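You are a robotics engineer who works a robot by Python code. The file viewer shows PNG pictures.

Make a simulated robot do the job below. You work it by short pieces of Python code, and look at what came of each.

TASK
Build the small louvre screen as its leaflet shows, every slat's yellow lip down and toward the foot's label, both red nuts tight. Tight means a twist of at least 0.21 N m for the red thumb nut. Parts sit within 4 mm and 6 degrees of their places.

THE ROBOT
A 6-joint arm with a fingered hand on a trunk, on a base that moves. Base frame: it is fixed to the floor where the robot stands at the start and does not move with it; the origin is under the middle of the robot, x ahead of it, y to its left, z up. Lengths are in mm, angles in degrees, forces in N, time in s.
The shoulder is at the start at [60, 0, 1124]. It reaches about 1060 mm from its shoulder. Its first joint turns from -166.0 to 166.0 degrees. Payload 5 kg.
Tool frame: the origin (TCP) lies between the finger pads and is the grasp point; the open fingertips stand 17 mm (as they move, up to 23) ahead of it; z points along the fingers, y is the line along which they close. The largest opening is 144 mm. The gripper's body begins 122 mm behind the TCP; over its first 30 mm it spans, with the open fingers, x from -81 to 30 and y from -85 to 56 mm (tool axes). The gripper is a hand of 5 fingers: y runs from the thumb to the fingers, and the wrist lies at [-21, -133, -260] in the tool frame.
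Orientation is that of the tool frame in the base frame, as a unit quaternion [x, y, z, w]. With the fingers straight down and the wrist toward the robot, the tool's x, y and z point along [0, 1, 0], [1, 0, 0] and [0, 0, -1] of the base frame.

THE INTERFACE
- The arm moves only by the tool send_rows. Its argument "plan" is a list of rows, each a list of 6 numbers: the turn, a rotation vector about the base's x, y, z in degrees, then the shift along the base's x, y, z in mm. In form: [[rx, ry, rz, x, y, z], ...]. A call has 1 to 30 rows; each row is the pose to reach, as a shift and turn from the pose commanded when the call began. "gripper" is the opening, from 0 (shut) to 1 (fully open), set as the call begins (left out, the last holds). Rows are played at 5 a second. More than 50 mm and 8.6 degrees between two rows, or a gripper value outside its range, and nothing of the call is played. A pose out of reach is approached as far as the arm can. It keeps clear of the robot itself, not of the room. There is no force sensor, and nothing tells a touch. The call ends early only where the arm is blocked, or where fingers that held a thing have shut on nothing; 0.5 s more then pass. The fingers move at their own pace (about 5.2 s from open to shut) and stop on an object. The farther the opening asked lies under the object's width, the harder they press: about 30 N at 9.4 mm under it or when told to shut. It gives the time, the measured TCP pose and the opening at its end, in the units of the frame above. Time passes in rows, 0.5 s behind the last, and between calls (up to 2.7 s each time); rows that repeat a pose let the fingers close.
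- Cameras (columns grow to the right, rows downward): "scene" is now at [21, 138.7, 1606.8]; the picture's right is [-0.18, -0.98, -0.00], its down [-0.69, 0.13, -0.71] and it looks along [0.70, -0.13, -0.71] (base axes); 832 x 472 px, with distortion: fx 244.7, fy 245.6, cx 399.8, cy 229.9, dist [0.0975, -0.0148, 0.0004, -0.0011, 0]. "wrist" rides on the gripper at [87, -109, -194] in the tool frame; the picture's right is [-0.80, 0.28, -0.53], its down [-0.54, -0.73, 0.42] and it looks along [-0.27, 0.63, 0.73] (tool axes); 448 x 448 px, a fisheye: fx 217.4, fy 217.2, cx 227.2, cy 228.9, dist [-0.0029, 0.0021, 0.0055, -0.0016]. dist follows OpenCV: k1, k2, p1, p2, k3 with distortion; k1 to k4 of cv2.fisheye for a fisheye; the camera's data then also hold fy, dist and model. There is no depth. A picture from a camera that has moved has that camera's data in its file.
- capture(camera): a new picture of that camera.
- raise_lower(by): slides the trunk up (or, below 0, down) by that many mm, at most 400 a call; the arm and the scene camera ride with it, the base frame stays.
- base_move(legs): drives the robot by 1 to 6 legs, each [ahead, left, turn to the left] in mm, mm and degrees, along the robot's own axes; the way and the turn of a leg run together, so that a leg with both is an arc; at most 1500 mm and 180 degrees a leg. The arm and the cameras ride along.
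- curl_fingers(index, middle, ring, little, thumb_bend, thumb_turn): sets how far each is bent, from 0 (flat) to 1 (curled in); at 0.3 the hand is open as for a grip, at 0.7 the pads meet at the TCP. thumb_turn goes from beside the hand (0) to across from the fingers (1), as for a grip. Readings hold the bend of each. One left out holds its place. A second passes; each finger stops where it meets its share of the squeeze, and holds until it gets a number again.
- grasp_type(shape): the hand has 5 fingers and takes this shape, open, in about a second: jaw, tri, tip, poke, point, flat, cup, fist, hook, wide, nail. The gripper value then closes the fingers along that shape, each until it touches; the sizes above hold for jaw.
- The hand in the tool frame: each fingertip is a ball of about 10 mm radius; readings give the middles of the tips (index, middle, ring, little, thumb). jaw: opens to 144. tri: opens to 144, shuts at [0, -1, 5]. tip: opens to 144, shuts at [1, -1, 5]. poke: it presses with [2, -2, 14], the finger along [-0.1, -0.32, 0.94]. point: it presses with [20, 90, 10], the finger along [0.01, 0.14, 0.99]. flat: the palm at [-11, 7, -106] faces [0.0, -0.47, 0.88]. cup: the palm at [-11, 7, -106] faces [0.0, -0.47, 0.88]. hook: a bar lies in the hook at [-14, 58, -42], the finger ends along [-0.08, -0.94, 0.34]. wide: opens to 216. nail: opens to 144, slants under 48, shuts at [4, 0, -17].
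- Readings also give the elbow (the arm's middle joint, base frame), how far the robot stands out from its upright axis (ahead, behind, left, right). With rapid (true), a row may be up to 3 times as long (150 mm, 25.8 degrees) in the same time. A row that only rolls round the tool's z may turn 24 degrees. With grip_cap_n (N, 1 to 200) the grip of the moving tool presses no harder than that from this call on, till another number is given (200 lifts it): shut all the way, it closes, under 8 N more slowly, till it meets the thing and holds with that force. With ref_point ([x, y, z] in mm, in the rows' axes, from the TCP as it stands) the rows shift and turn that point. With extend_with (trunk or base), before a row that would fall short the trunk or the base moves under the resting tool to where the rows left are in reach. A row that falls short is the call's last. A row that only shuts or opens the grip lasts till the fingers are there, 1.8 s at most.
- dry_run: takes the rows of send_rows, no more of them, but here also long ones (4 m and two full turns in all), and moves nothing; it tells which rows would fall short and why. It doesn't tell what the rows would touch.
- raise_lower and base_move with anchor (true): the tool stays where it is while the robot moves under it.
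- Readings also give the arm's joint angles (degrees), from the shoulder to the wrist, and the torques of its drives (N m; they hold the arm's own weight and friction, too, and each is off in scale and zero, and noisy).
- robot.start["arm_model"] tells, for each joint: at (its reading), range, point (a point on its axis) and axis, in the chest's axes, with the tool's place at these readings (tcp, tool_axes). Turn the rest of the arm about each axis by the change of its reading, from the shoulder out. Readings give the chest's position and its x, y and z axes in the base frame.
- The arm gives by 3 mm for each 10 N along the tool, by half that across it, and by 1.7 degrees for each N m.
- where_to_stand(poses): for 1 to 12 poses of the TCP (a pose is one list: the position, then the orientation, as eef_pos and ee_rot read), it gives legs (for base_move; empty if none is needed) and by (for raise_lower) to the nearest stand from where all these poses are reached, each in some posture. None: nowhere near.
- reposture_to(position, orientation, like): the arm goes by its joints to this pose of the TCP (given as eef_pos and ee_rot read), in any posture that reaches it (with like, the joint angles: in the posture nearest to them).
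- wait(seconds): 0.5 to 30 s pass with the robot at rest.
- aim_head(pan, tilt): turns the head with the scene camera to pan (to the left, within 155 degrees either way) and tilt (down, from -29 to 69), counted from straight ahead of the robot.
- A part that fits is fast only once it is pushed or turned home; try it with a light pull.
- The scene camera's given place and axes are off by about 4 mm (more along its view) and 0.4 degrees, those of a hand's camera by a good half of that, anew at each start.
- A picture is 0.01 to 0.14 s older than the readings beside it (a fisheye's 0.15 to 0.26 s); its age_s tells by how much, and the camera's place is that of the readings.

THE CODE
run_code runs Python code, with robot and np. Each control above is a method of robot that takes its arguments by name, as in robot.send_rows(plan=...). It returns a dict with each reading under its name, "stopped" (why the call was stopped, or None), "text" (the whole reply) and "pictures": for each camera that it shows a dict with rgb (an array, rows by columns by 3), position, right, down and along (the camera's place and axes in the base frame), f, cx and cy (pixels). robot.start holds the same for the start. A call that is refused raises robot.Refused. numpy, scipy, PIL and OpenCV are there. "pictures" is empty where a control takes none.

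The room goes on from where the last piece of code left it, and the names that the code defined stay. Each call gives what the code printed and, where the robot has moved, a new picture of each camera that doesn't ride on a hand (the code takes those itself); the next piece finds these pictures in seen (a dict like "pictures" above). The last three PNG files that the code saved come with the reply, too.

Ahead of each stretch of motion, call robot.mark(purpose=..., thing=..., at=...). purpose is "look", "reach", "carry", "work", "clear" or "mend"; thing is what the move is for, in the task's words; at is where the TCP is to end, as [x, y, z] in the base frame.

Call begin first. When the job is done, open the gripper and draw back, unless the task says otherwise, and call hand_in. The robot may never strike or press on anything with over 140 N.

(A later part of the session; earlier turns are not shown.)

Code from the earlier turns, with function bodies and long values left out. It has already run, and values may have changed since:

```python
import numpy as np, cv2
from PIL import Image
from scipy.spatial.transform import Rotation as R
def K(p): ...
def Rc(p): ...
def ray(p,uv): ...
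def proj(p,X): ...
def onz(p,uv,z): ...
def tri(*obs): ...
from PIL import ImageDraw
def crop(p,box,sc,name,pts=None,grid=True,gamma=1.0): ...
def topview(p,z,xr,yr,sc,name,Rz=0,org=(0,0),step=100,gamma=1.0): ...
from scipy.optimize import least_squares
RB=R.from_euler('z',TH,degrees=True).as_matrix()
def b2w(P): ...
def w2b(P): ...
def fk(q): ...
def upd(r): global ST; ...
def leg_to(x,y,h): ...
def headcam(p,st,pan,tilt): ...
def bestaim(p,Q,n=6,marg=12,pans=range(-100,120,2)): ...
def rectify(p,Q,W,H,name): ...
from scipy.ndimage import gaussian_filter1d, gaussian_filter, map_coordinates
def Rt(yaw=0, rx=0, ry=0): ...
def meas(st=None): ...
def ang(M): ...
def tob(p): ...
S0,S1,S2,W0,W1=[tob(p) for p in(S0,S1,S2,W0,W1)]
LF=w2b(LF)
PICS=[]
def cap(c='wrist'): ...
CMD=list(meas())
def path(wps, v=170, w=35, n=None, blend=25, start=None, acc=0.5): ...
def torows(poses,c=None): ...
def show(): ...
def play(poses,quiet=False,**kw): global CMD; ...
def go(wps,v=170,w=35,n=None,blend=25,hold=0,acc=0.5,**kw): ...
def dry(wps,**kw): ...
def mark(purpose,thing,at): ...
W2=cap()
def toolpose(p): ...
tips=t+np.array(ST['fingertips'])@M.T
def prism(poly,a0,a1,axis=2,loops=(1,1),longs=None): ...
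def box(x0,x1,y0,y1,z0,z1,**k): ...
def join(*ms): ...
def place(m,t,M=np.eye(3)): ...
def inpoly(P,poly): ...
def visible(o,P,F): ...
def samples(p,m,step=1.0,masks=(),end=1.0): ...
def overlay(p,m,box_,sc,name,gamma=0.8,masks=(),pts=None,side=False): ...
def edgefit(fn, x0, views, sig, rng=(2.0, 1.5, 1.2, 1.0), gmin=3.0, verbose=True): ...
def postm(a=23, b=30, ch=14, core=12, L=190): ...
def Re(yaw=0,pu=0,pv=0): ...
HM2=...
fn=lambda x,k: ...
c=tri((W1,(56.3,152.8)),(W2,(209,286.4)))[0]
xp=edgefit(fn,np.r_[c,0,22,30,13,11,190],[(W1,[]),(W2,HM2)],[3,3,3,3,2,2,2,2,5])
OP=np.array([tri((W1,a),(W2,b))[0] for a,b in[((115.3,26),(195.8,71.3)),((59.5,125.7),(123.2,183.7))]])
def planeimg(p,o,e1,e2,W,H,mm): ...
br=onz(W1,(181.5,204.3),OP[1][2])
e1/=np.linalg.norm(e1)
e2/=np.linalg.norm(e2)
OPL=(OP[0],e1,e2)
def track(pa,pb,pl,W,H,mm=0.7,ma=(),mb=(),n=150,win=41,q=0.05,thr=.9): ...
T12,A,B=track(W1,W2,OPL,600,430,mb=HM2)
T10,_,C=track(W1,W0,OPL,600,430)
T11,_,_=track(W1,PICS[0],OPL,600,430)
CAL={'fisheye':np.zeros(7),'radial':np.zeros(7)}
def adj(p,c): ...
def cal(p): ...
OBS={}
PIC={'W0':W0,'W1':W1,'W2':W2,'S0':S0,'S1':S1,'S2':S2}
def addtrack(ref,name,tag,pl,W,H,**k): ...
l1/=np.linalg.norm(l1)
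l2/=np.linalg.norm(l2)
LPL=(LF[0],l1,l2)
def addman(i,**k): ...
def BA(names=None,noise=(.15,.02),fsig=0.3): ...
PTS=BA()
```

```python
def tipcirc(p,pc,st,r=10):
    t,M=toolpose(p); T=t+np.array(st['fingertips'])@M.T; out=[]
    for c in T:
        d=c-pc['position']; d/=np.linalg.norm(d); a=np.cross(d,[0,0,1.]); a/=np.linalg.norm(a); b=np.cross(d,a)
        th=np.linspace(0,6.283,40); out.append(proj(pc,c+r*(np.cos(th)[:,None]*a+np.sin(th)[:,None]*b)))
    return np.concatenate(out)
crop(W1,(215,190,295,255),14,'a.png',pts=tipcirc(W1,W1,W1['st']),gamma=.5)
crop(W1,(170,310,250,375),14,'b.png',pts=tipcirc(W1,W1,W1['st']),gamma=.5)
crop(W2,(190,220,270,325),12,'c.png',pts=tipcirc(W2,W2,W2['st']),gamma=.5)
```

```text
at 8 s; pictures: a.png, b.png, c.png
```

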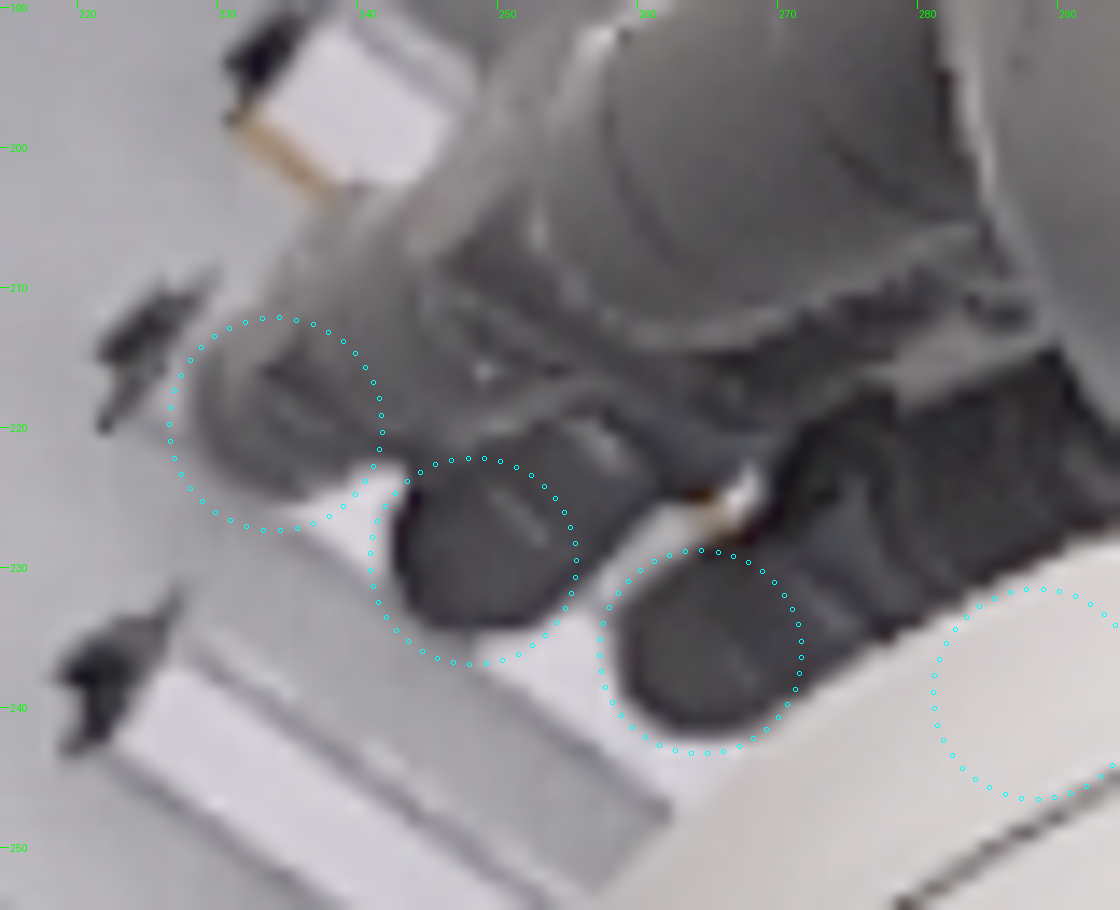

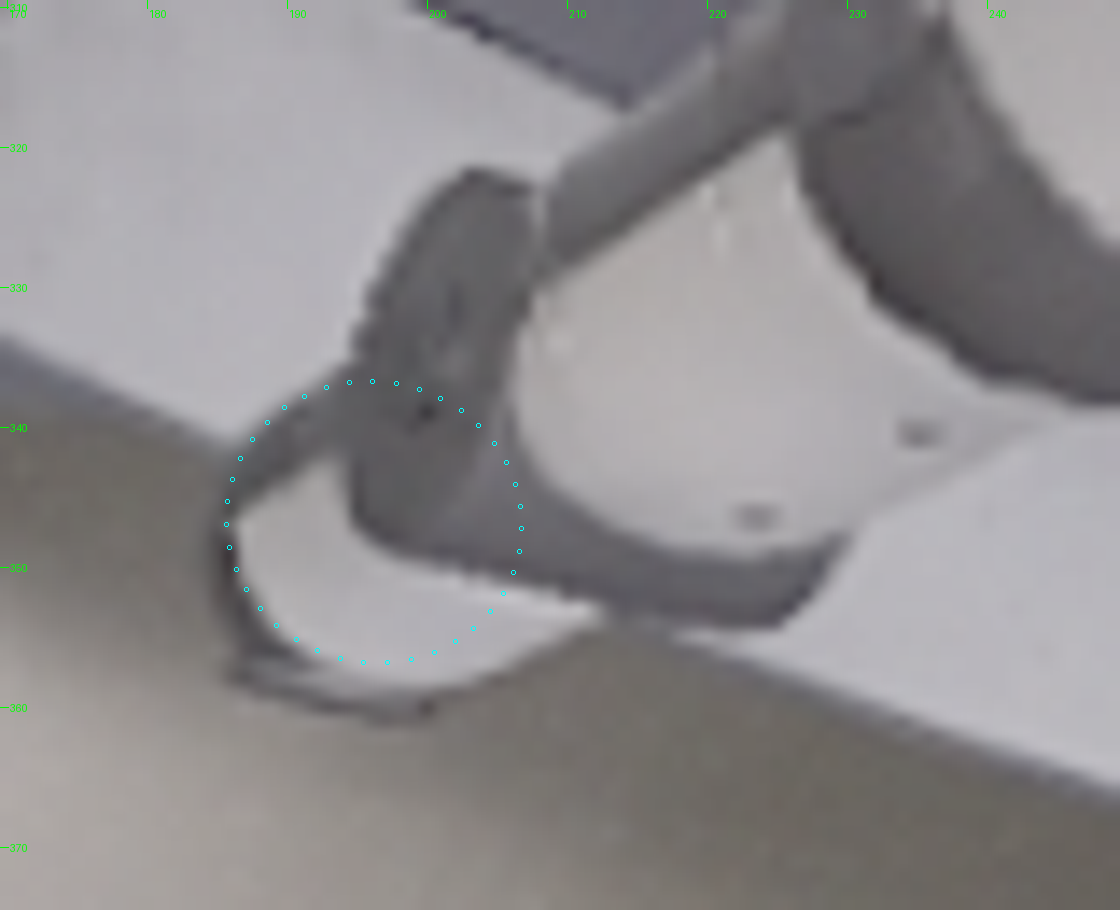

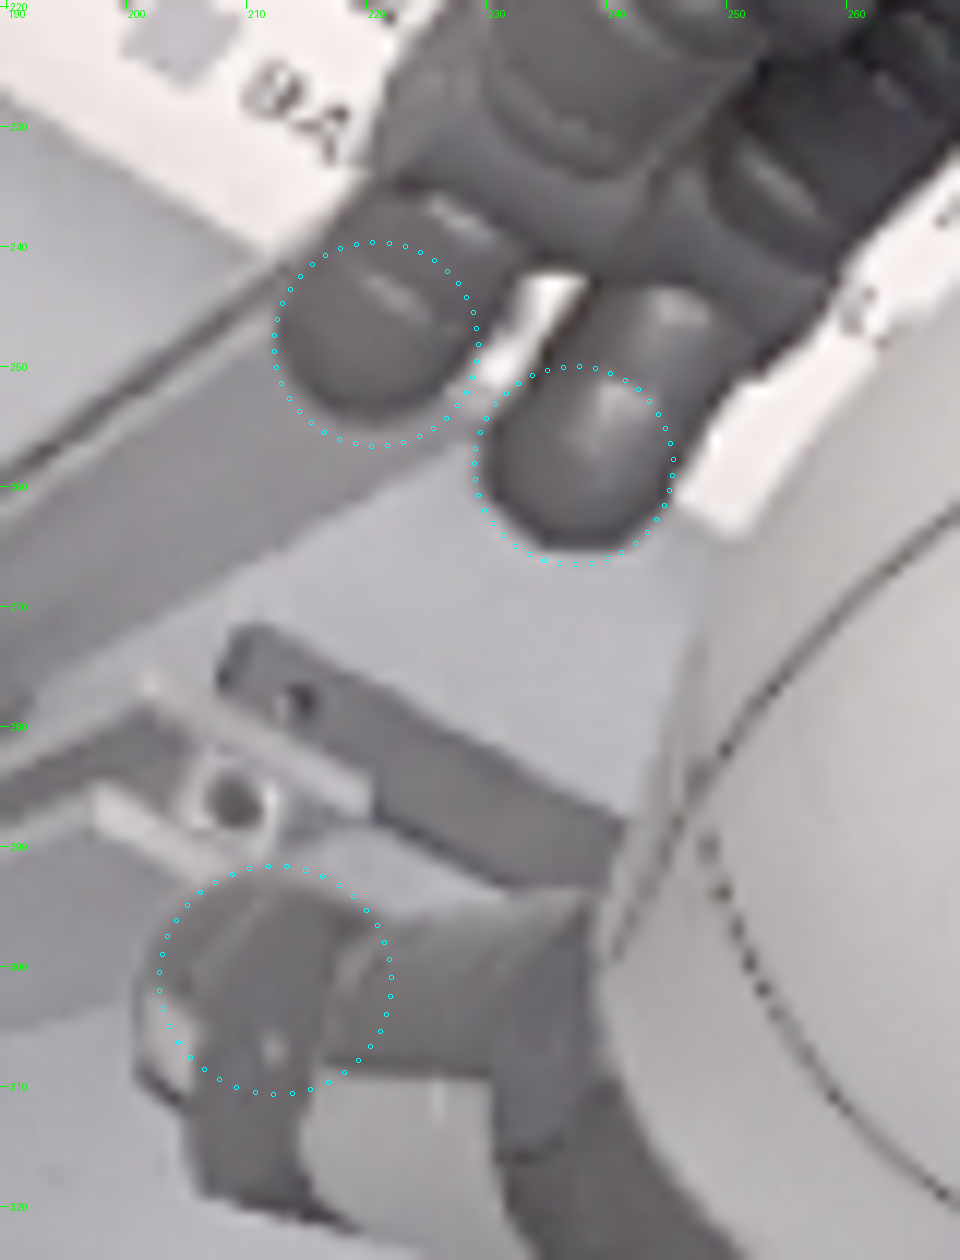

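```python
TIPO=[('W1',0,(235,218.4)),('W1',1,(248.9,228.1)),('W1',2,(264.8,235.6)),('W1',4,(195.5,347.3)),('W2',0,(220.6,247.2)),('W2',1,(237.5,257.6))]
def tipres(c):
    e=[]
    for n,i,uv in TIPO:
        p=PIC[n]; t,M=toolpose(p); e.append(proj(adj(p,c),t+M@np.array(p['st']['fingertips'][i]))-uv)
    return np.array(e)
STAND={'W0':0,'S0':0}
def BA(names=None,noise=(.15,.02),fsig=0.2,tsig=.5,odo=(2,.1)):
    names=names or list(OBS); cnt={}
    for n in names:
        for i in OBS[n]: cnt[i]=cnt.get(i,0)+1
    ids={i:k for k,i in enumerate([i for i in cnt if cnt[i]>1])}
    D=[(np.array([ids[i] for i in OBS[n] if i in ids]),np.array([OBS[n][i] for i in OBS[n] if i in ids]),np.array([0.25 if i[0]=='m' else 0.15 for i in OBS[n] if i in ids])) for n in names]
    def od(p,n,x):
        if STAND.get(n,1)==1: return p
        q=dict(p); M=Re(x[-1]); q['position']=M@p['position']+[x[-3],x[-2],0]
        for k in('right','down','along'): q[k]=M@p[k]
        return q
    def cams(x): return [adj(adj(od(PIC[n],n,x),x[14+6*k:20+6*k]),x[:7] if PIC[n]['model']=='fisheye' else x[7:14]) for k,n in enumerate(names)]
    def solve(x):
        cs=cams(x); A=np.zeros((len(ids),3,3)); b=np.zeros((len(ids),3)); rs=[ray(c,uv).reshape(-1,3) for c,(I,uv,s_) in zip(cs,D)]; X=None
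        for it in range(2):
            A[:]=0;b[:]=0
            for c,(I,uv,s_),d in zip(cs,D,rs):
                w=np.ones(len(I)) if X is None else 1e5/((X[I]-c['position'])**2).sum(1)
                M=(np.eye(3)-d[:,:,None]*d[:,None,:])*w[:,None,None]; A[I]+=M; b[I]+=M@c['position']
            X=np.linalg.solve(A,b[...,None])[...,0]
        return X,[(proj(c,X[I])-uv) for c,(I,uv,s_) in zip(cs,D)]
    sig=np.r_[[2.2]*2,3.5,[.22]*3,fsig,4,4,8,[.4]*3,fsig,np.tile([noise[0]]*3+[noise[1]]*3,len(names)),odo[0],odo[0],odo[1]]
    def res(x):
        X,es=solve(x); e=np.concatenate([(e/d[2][:,None]).ravel() for e,d in zip(es,D)])
        return np.r_[np.sign(e)*2*np.sqrt(np.log1p(e*e/4)),x/sig,tipres(x[:7]).ravel()/tsig]
    x0=np.r_[CAL['fisheye'],CAL['radial'],np.zeros(6*len(names)+3)]
    o=least_squares(res,x0,x_scale=sig,max_nfev=25); x=o.x; sd=np.sqrt(np.diag(np.linalg.inv(o.jac.T@o.jac)))
    X,es=solve(x)
    print('wrist',x[:7].round(2).tolist(),sd[:7].round(2).tolist()); print('scene',x[7:14].round(2).tolist(),sd[7:14].round(2).tolist(),'odo',x[-3:].round(2).tolist())
    for k,n in enumerate(names): print(n,len(es[k]),'med',np.median(np.abs(es[k])).round(3),x[14+6*k:20+6*k].round(2).tolist())
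    CAL['fisheye']=x[:7]; CAL['radial']=x[7:14]; print('tips',tipres(x[:7]).round(1).tolist())
    P={i:X[k] for i,k in ids.items()}
    for i,X in P.items():
        if i[0]=='m': print(i[1],X,{n:(proj(cal(PIC[n]),X)-OBS[n][i]).round(1).tolist() for n in names if i in OBS[n]})
    return P
PTS=BA()
fn=lambda x,k: place(postm(*x[4:9]),x[:3],Re(x[3]))
xp=edgefit(fn,np.r_[PTS[('m','bore')],0,19,28,10,10,186],[(cal(W1),[]),(cal(W2),HM2)],[3,3,3,3,1,1,.5,.5,3],rng=(1.2,1,1))
overlay(cal(W2),fn(xp,0),None,12,'b.png',side=True)
```

```text
wrist [-0.94, 1.11, 4.93, -0.13, 0.23, 0.06, -0.1] [0.36, 0.45, 0.91, 0.08, 0.06, 0.05, 0.15]
scene [0.57, 3.65, -7.97, -0.24, 0.25, -0.04, 0.15] [0.99, 0.96, 1.17, 0.06, 0.06, 0.05, 0.11] odo [-0.57, -0.09, 0.06]
W1 153 med 0.023 [0.04, -0.13, 0.06, 0.01, 0.01, 0.01]
W2 79 med 0.016 [0.04, 0.14, 0.01, -0.02, 0.01, -0.0]
W0 139 med 0.031 [-0.05, 0.0, -0.04, 0.01, -0.01, -0.0]
S0 96 med 0.028 [0.04, -0.03, 0.03, 0.01, 0.01, -0.0]
S1 103 med 0.026 [-0.08, -0.06, -0.02, 0.01, -0.02, 0.01]
S2 97 med 0.031 [0.04, 0.1, -0.02, -0.02, 0.01, -0.01]
tips [[-0.8, -0.1], [-0.4, 0.2], [0.2, -0.7], [0.4, 0.6], [0.1, -0.1], [-0.0, -0.2]]
bore [ 737.5 -149.5 1013.8] {'W1': [-0.0, -0.5], 'W2': [-0.2, 0.2], 'W0': [0.2, 0.2], 'S1': [0.2, 0.3]}
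hfl [ 713.8 -119.6  824.1] {'W1': [0.3, 0.1], 'W2': [0.2, 0.2], 'W0': [-0.5, -0.4], 'S0': [-0.2, -0.3], 'S1': [-0.4, 0.2]}
hfr [ 713.7 -179.8  826.1] {'W1': [0.3, -0.3], 'W2': [-0.1, 0.3], 'W0': [-0.5, -0.1], 'S0': [-0.1, -0.1], 'S1': [0.1, -0.3]}
rh [ 846.6 -228.2  829.1] {'W1': [0.0, -0.0], 'W2': [0.1, 0.2], 'S1': [-0.2, -0.3]}
nut [ 789.9 -357.2  838.5] {'W1': [-0.0, -0.2], 'W0': [-0.2, -0.1], 'S1': [-0.1, -0.0]}
blue [918.2 146.4 839.3] {'W1': [0.1, -0.1], 'W2': [-0.0, 0.1], 'W0': [-0.2, -0.2], 'S0': [-0.1, -0.0], 'S1': [-0.1, 0.2]}
fit [737.88, -149.43, 1011.57, -0.15, 20.03, 27.67, 8.98, 9.15, 183.61] 
  sd [0.06, 0.05, 0.16, 0.21, 0.11, 0.12, 0.11, 0.24, 0.95] n [415, 253] med px 0.12
at 8 s; pictures: b.png
```

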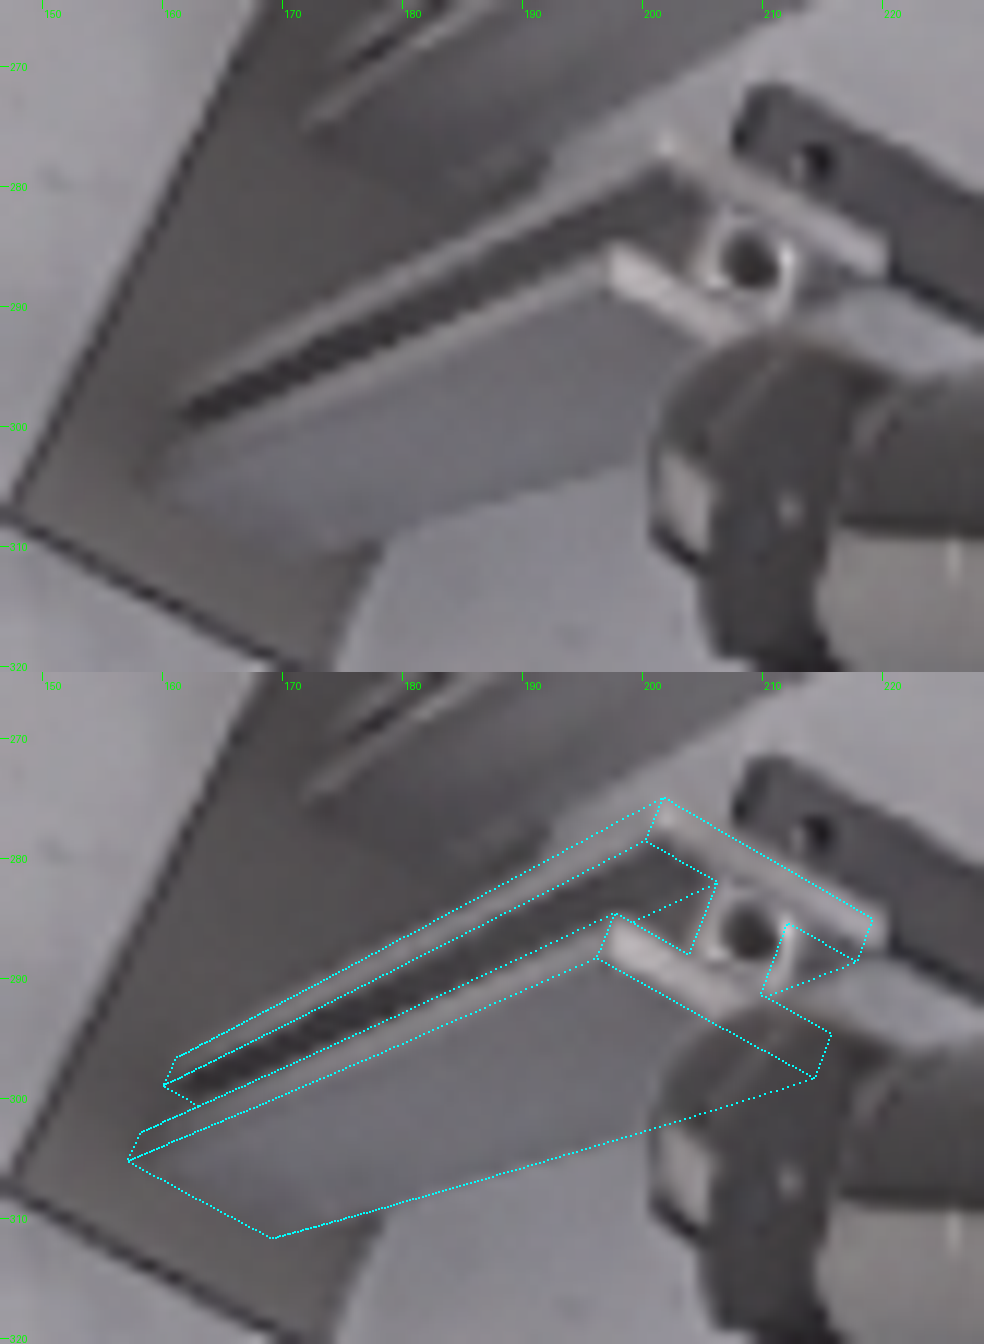

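```python
c2=onz(cal(W1),(89.3,128.8),1013.8); print(c2, onz(cal(W1),(56.3,152.8),1013.8))
xp2=edgefit(fn,np.r_[c2,0,20,28,9.5,10,186],[(cal(W1),[]),(cal(W2),HM2)],[2,2,.5,3,.3,.3,.3,.3,3],rng=(1.2,1,1))
PB=np.array([(xp2[0]+c2[0])/2,(xp2[1]+c2[1])/2,1013.8]); print(PB)
assert abs(PB[0]-807.7)<2.5
g=PB+[1.0,0,-12]
mark('reach','first post',g)
go([(g+[0,0,42],Rt(-.2,0,.2)),(g,None)],v=70,blend=12,gripper=32/144)
W3=cap(); t,M=toolpose(W3); print(t,ang(M))
overlay(cal(W3),join(fn(np.r_[PB,0,20,28,9.5,10,186],0),fn(np.r_[737.5,-149.5,1013.8,0,20,28,9.5,10,186],0)),(140,215,270,350),8,'a.png',side=True)
```

```text
[ 807.2 -150.3 1013.8] [ 736.9 -150.1 1013.8]
fit [808.36, -150.11, 1012.35, -0.01, 20.31, 27.73, 9.07, 10.11, 183.25] 
  sd [0.08, 0.05, 0.17, 0.27, 0.16, 0.09, 0.15, 0.29, 0.68] n [351, 232] med px 0.173
[ 807.8 -150.2 1013.8]
t 10.7 pos [ 808.7 -149.3 1001.6] ang [-0.37, 0.11, 0.23] cmd [ 808.8 -150.2 1001.8] [-0.2, 0.0, 0.2] w 32.6 stop None
  q [52.2, -1.7, 0.0, 129.0, 37.1, 45.2, -98.6] tq [2.04, -17.73, 0.13, -16.59, 1.41, 0.26, -0.34] chest z 1124.0
  tips [[12.7, 26.3, 5.2], [-12.3, 25.8, 6.3], [-34.5, -9.7, -79.5], [-51.9, -10.8, -87.7], [0.6, -27.5, 4.7]] [0.61, 0.61, 0.95, 0.96, 0.61, 1.0]
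[ 810.6 -151.7 1001.7] [-0.3  0.   0.3]
at 11 s; pictures: scene
```

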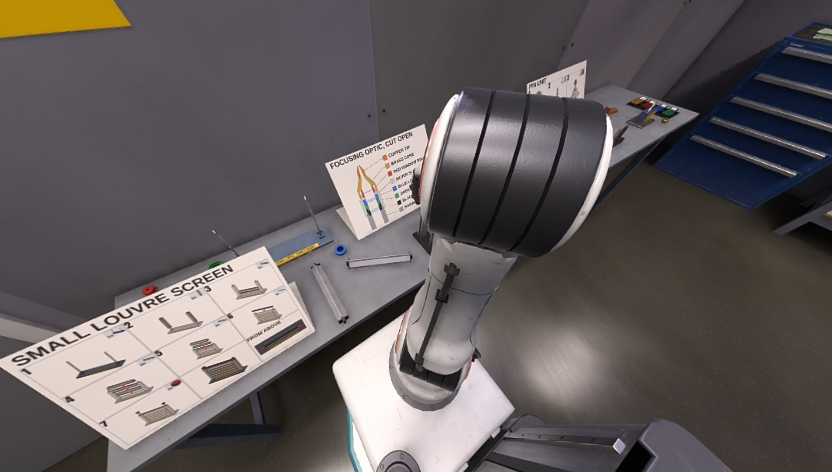

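View /workdir/runs/start0/a.png

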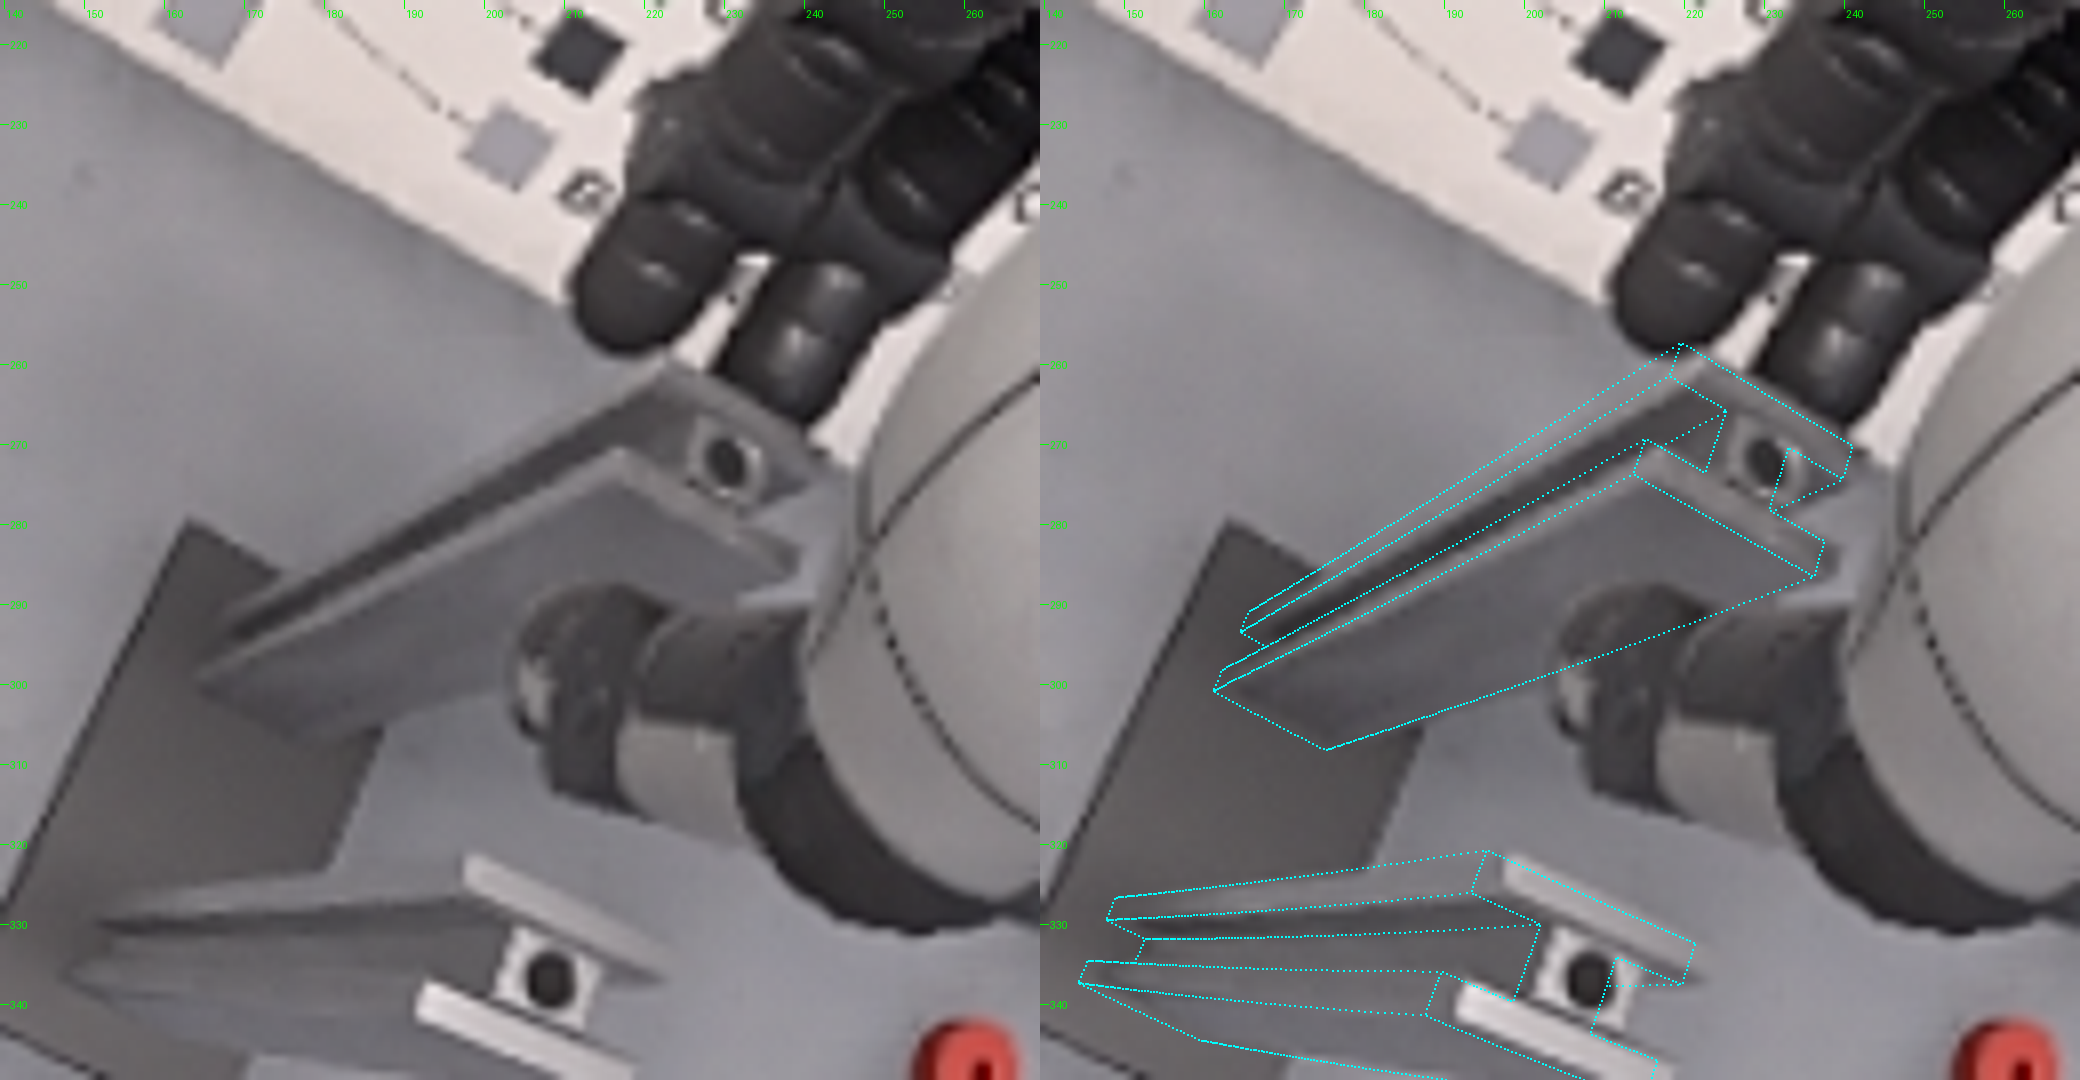

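```python
PIC['W3']=W3
HM=[[(209,250),(218,228),(250,190),(290,165),(448,240),(448,400),(330,340),(255,336),(225,328),(204,321),(199,308),(199,295),(207,285),(215,284),(222,289),(238,288),(243,273),(232,271),(226,261),(213,262)]]
addtrack('W1','W3','o',OPL,600,430,mb=HM); addtrack('W1','W3','oo',OPL,350,250,mm=1.2,win=35,mb=HM)
e=np.array([proj(cal(W3),PTS[i])-uv for i,uv in OBS['W3'].items() if i in PTS]); print(len(e),e.mean(0).round(2).tolist(),e.std(0).round(2).tolist())
r=robot.capture(camera='wrist'); print(r.keys(), w2b(r['pictures']['wrist']['position']),W3['position'],W3['age_s'], np.abs(r['pictures']['wrist']['rgb'].astype(int)-W3['rgb']).mean())
crop(W3,(0,0,448,448),3,'b.png')
```

```text
W1 W3 o 46
W1 W3 oo 23
69 [-1.49, -0.47] [0.11, 0.09]
dict_keys(['stopped', 'text', 'taken', 'pictures']) [ 701.6  -65.8 1195.8] [ 701.6  -65.8 1195.8] 0.232 1.7234617479804422
at 11 s; pictures: b.png
```

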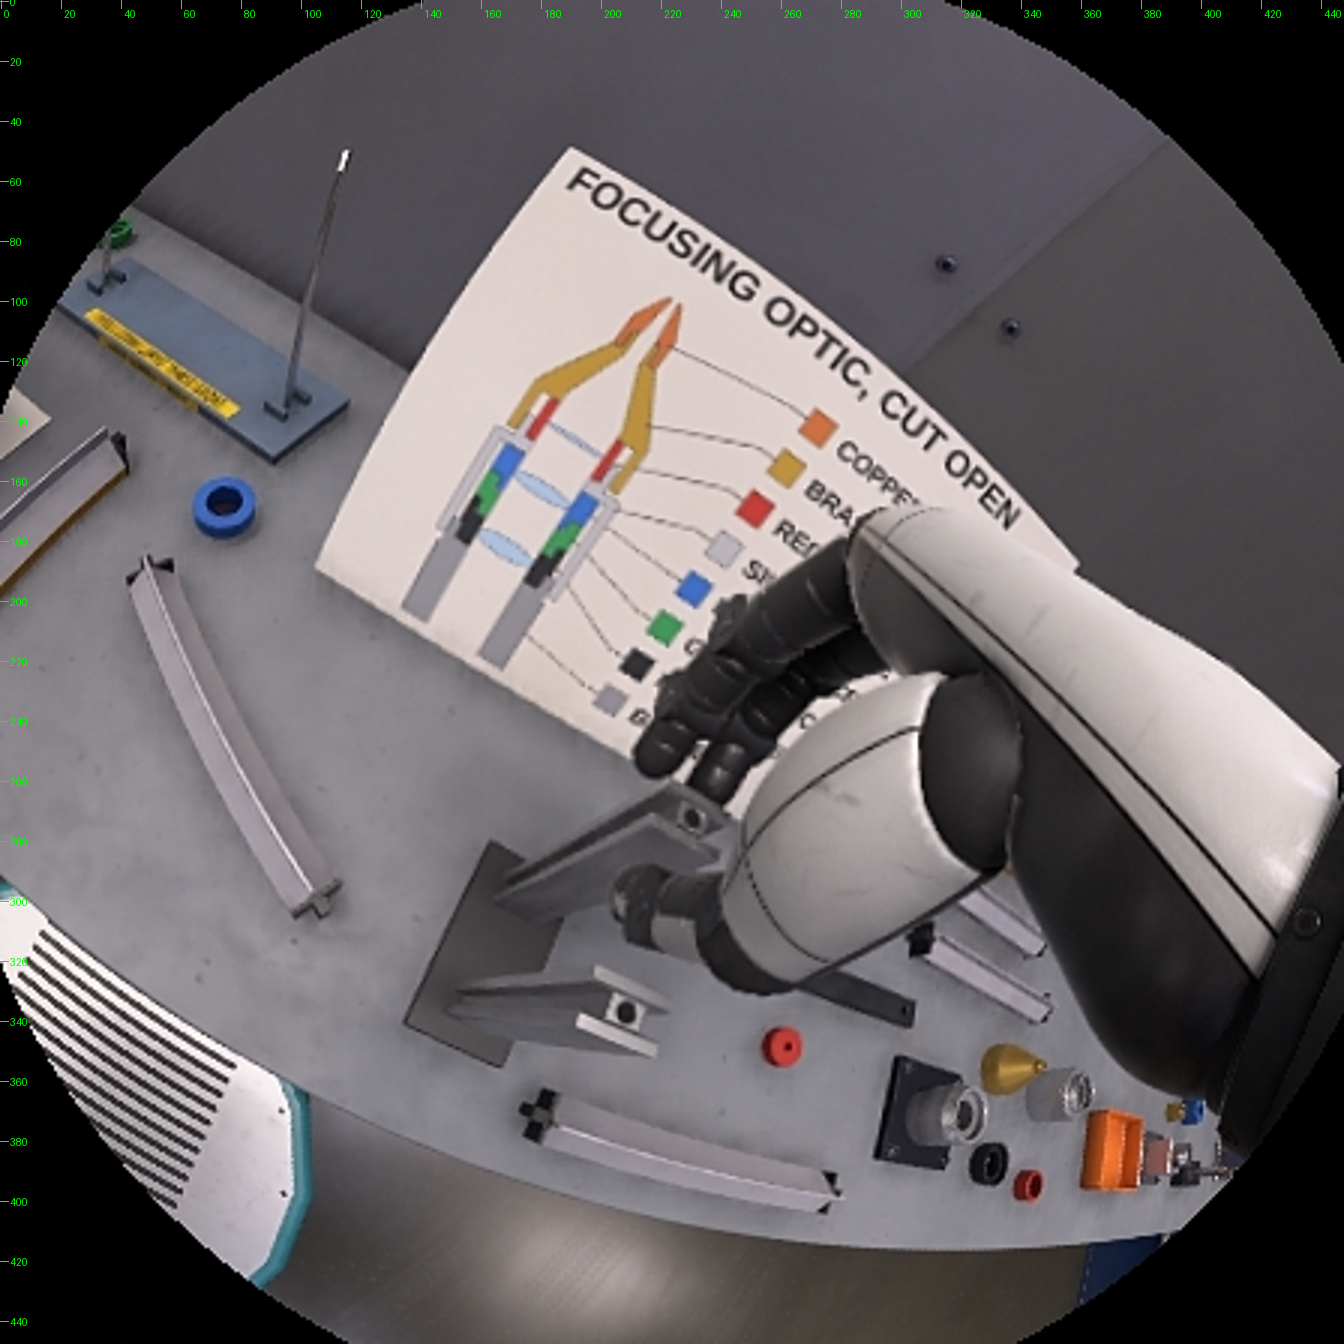

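```python
W3b=cap(); T,_,_=track(W3,W3b,OPL,600,430,ma=HM); print('shift between captures',np.mean([b-a for P,a,b in T],0).round(3).tolist())
addman('bore',W3=(208.2,336.9)); addman('hfl',W3=(134.3,340.3)); addman('hfr',W3=(166.5,355.3)); addman('nut',W3=(262.2,348.3)); addman('blue',W3=(74.7,167))
addman('bore2',W1=(89.3,128.8),W3=(230.1,272.1))
PTS=BA(noise=(.8,.06))
crop(W3,(120,260,280,370),10,'a.png',pts=[OBS['W3'][i] for i in OBS['W3'] if i[0]=='m'],gamma=.8)
crop(W3,(10,40,130,190),10,'b.png',pts=[OBS['W3'][i] for i in OBS['W3'] if i[0]=='m'],gamma=.8)
def fkb(st):
    t,M,pts=fk(np.array(st['joint angles'])); C=np.array(st['chest axes']).T
    return w2b(C@t+st['chest position']),RB.T@C@M,w2b(pts@C.T+st['chest position'])
for p in(W1,PICS[0],W2,W3):
    print('eef',meas(p['st'])[0],'cam',toolpose(p)[0],'fk',fkb(p['st'])[0],'|',ang(meas(p['st'])[1]).round(2).tolist(),ang(toolpose(p)[1]).round(2).tolist(),ang(fkb(p['st'])[1]).round(2).tolist(),p['st']['chest position'])
```

```text
shift between captures [-0.001, -0.002]
wrist [-0.61, 0.77, 3.59, -0.15, 0.13, 0.04, -0.03] [0.55, 0.58, 1.0, 0.11, 0.11, 0.11, 0.16]
scene [1.84, 2.66, -6.42, -0.29, 0.22, -0.03, 0.0] [1.83, 1.68, 2.14, 0.09, 0.12, 0.11, 0.14] odo [0.4, -0.44, 0.05]
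W1 154 med 0.02 [0.44, -0.46, 0.62, -0.01, 0.04, -0.0]
W2 79 med 0.022 [0.72, 0.52, 0.48, -0.03, 0.06, -0.01]
W0 139 med 0.03 [0.15, -0.09, -0.14, 0.03, 0.0, 0.0]
S0 96 med 0.029 [0.04, -0.02, 0.03, 0.0, -0.0, -0.0]
S1 103 med 0.025 [-0.07, -0.04, -0.07, 0.0, -0.0, -0.0]
S2 97 med 0.029 [0.1, 0.16, -0.02, -0.01, 0.01, 0.0]
W3 75 med 0.017 [-1.24, -0.04, -0.87, -0.0, -0.07, 0.04]
tips [[-0.8, 0.1], [-0.4, 0.3], [0.1, -0.6], [0.5, 0.2], [0.2, 0.0], [-0.0, -0.1]]
bore [ 737.  -149.9 1015.4] {'W1': [0.5, -0.5], 'W2': [0.7, 0.4], 'W0': [0.8, 0.1], 'S1': [0.4, 0.3], 'W3': [-1.9, 0.4]}
hfl [ 713.5 -120.3  825.9] {'W1': [0.8, 0.1], 'W2': [1.0, 0.3], 'W0': [0.1, -0.5], 'S0': [-0.1, -0.4], 'S1': [-0.2, 0.1], 'W3': [-1.6, 0.2]}
hfr [ 713.3 -179.8  827.4] {'W1': [0.7, -0.3], 'W2': [0.3, 0.2], 'W0': [-0.1, -0.2], 'S0': [-0.2, -0.2], 'S1': [0.1, -0.3], 'W3': [-0.9, 0.3]}
rh [ 845.7 -228.3  830.8] {'W1': [0.4, -0.1], 'W2': [0.6, 0.3], 'S1': [-0.1, -0.2]}
nut [ 788.9 -357.   840.7] {'W1': [0.4, -0.2], 'W0': [0.3, -0.3], 'S1': [0.2, -0.0], 'W3': [-0.9, 0.2]}
blue [917.3 144.9 840.4] {'W1': [0.6, 0.2], 'W2': [0.7, 0.5], 'W0': [0.3, -0.1], 'S0': [0.1, -0.0], 'S1': [0.1, 0.2], 'W3': [-1.3, -0.6]}
bore2 [ 807.2 -150.4 1014.9] {'W1': [0.6, -0.1], 'W3': [-1.5, 0.2]}
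eef [ 699.1 -418.1 1065.4] cam [ 698.5 -417.8 1065.6] fk [ 698.5 -415.6 1066.9] | [0.37, 0.02, 0.16] [0.37, 0.02, 0.16] [0.33, 0.02, 0.01] [401.7, 22.5, 1123.9]
eef [ 698.9 -417.3 1066.6] cam [ 698.9 -417.4 1065.6] fk [ 698.8 -414.9 1066.2] | [0.37, 0.02, 0.16] [0.37, 0.01, 0.16] [0.34, 0.06, 0.1] [402.0, 22.4, 1123.9]
eef [ 737.4 -140.3 1062.8] cam [ 737.5 -140.7 1062.7] fk [ 738.3 -138.7 1063.1] | [0.21, 0.03, -0.41] [0.18, 0.12, -0.33] [0.24, 0.13, -0.41] [402.9, 22.7, 1124.0]
eef [ 808.7 -149.3 1001.6] cam [ 810.6 -151.7 1001.7] fk [ 810.1 -148.1 1001.2] | [-0.37, 0.11, 0.23] [-0.26, 0.02, 0.25] [-0.3, 0.17, 0.29] [403.2, 22.4, 1124.0]
at 11 s; pictures: a.png, b.png
```

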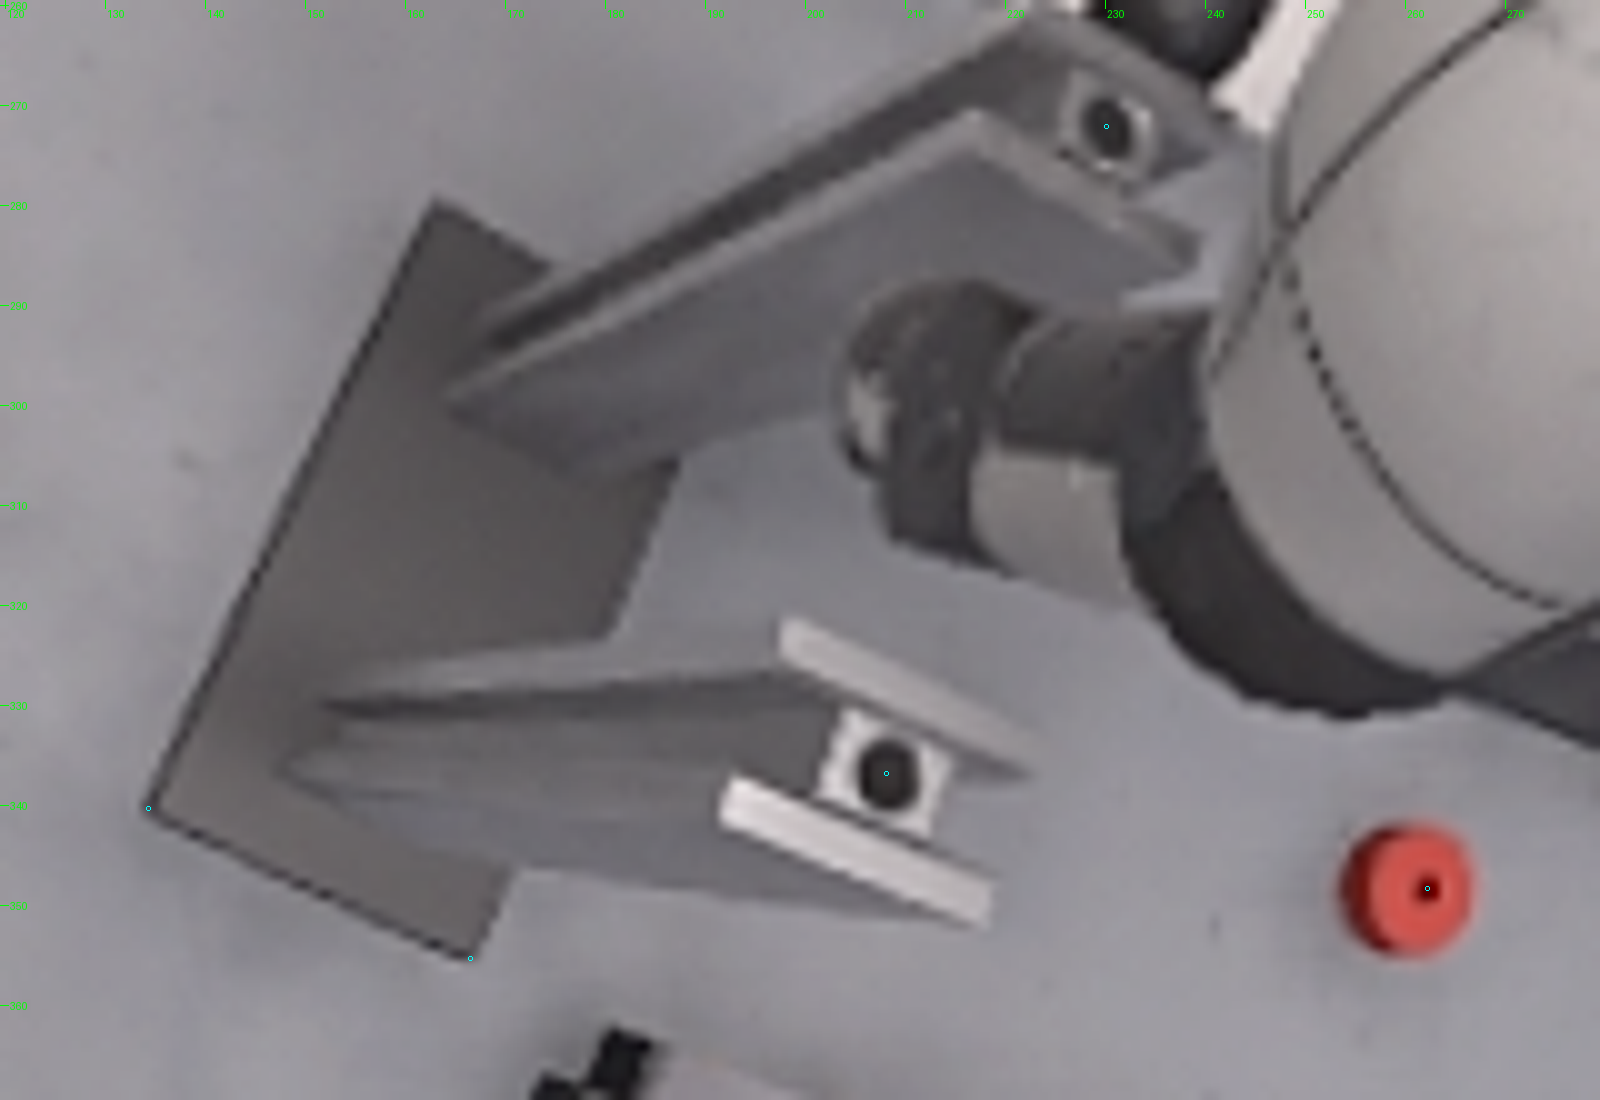

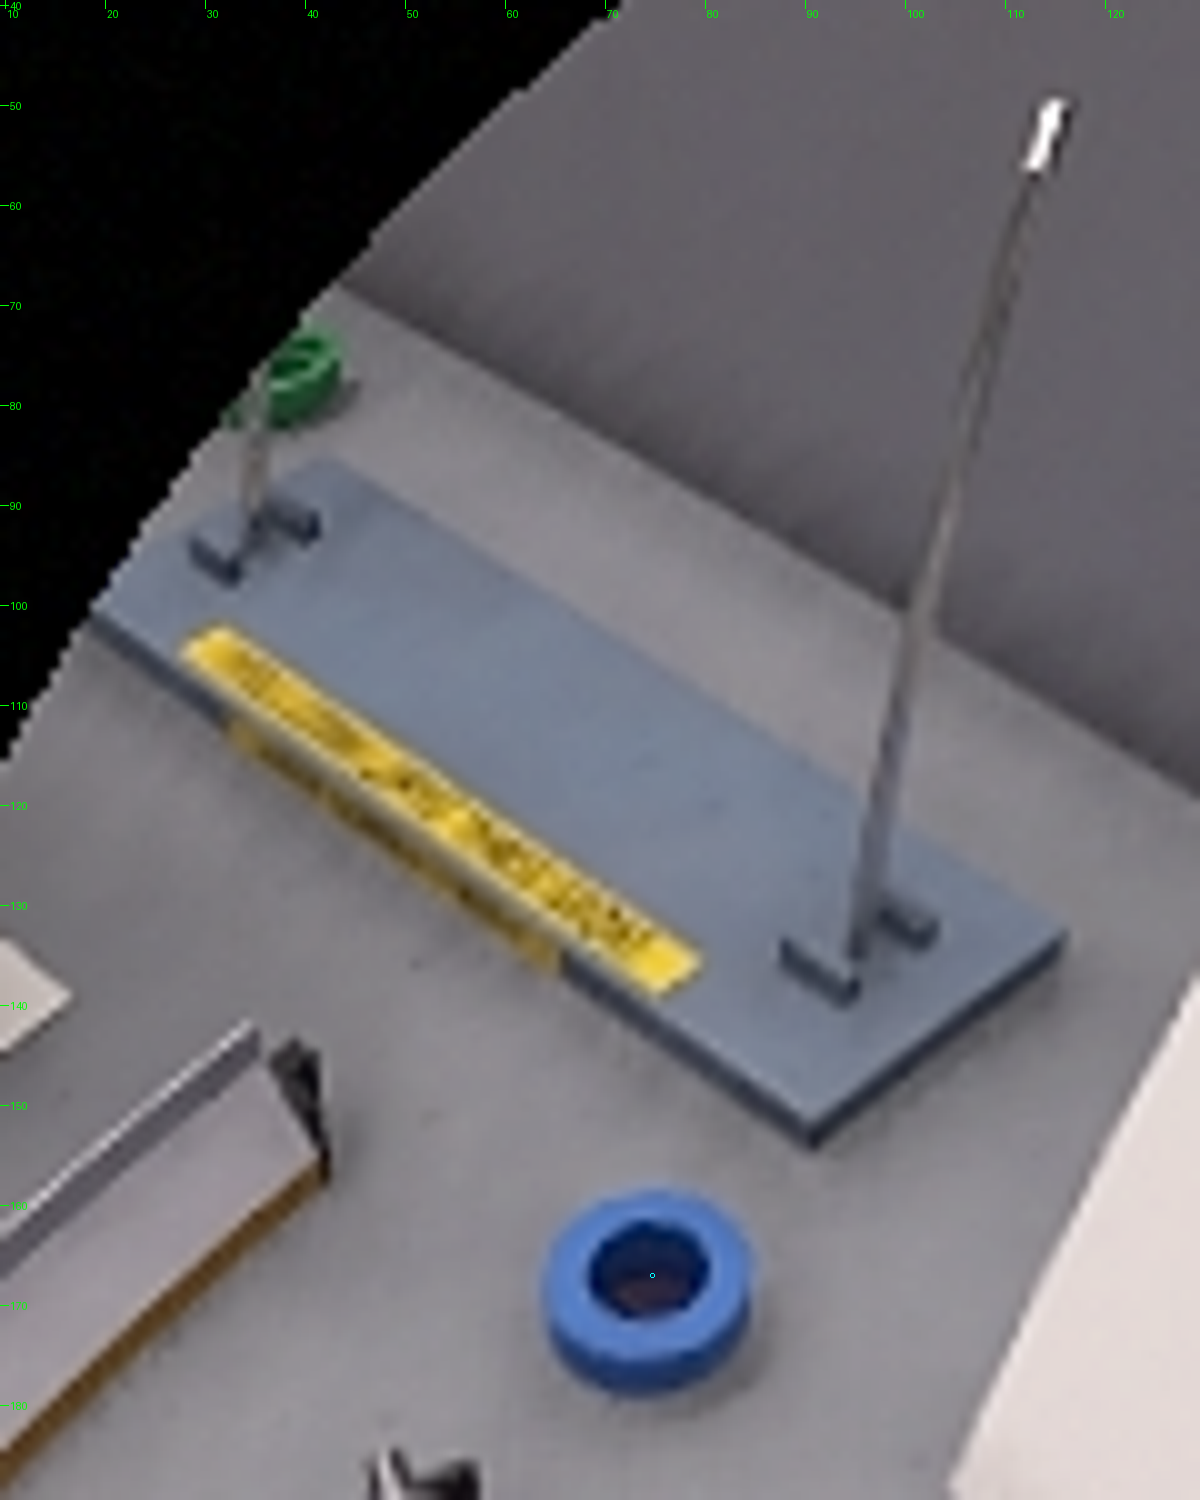

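```python
def cal(p): return adj(adj(p,p.get('dx',np.zeros(6))),CAL[p['model']])
def tp(p): return toolpose(adj(p,p.get('dx',np.zeros(6))))
def locate(n,noise=(.9,.08),verbose=True):
    p=PIC[n]; I=[i for i in OBS[n] if i in PTS]; X=np.array([PTS[i] for i in I]); uv=np.array([OBS[n][i] for i in I]); sg=np.array([.25 if i[0]=='m' else .15 for i in I])
    sig=np.array([noise[0]]*3+[noise[1]]*3)
    def res(x):
        e=((proj(adj(adj(p,x),CAL[p['model']]),X)-uv)/sg[:,None]).ravel(); return np.r_[np.sign(e)*2*np.sqrt(np.log1p(e*e/4)),x/sig]
    o=least_squares(res,np.zeros(6),x_scale=sig); p['dx']=o.x
    if verbose: print(n,len(I),'dx',o.x.round(2).tolist(),'med',np.median(np.abs(proj(cal(p),X)-uv)).round(3))
for n in OBS: locate(n)
t,M=tp(W3); rel=(PTS[('m','bore2')]-t)@M; print(t,ang(M),rel)
assert abs(rel[0]-.3)<1.5 and abs(rel[1]+.7)<2
mark('reach','first post',CMD[0])
tg=CMD[0]+CMD[1]@np.array([rel[0]-.3,rel[1]+.7,0])
play([(tg,CMD[1])]*4,gripper=0,grip_cap_n=16)
W4=cap(); crop(W4,(140,215,270,350),10,'a.png',gamma=.8)
```

```text
W1 154 dx [0.4, -0.5, 0.58, -0.02, 0.04, 0.0] med 0.02
W2 79 dx [0.58, 0.48, 0.48, -0.03, 0.08, -0.01] med 0.022
W0 139 dx [0.2, -0.42, 0.26, 0.06, 0.01, -0.02] med 0.03
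S0 96 dx [0.15, -0.11, 0.26, 0.01, -0.02, -0.04] med 0.03
S1 103 dx [-0.09, -0.05, -0.06, 0.0, 0.0, -0.0] med 0.026
S2 97 dx [0.09, 0.15, -0.03, -0.01, 0.01, 0.0] med 0.029
W3 75 dx [-1.23, -0.05, -0.88, -0.0, -0.07, 0.04] med 0.017
[ 809.6 -150.2 1001.5] [-0.3  0.1  0.3] [ -0.1  -2.4 -13.4]
t 12.1 pos [ 807.5 -150.5 1000.8] ang [-0.27, 0.11, 0.23] cmd [ 807.1 -150.6 1001.8] [-0.2, 0.0, 0.2] w 16.7 stop None
  q [52.5, -2.0, 0.0, 129.3, 37.2, 45.3, -99.1] tq [1.94, -17.38, 0.34, -16.43, 1.32, 0.29, -0.24] chest z 1124.0
  tips [[13.4, 17.2, 5.3], [-12.5, 16.9, 5.1], [-34.7, -9.9, -84.0], [-50.3, -11.3, -92.1], [0.0, -18.7, 4.0]] [0.66, 0.66, 0.97, 0.99, 0.65, 1.0]
at 12 s; pictures: scene, a.png
```

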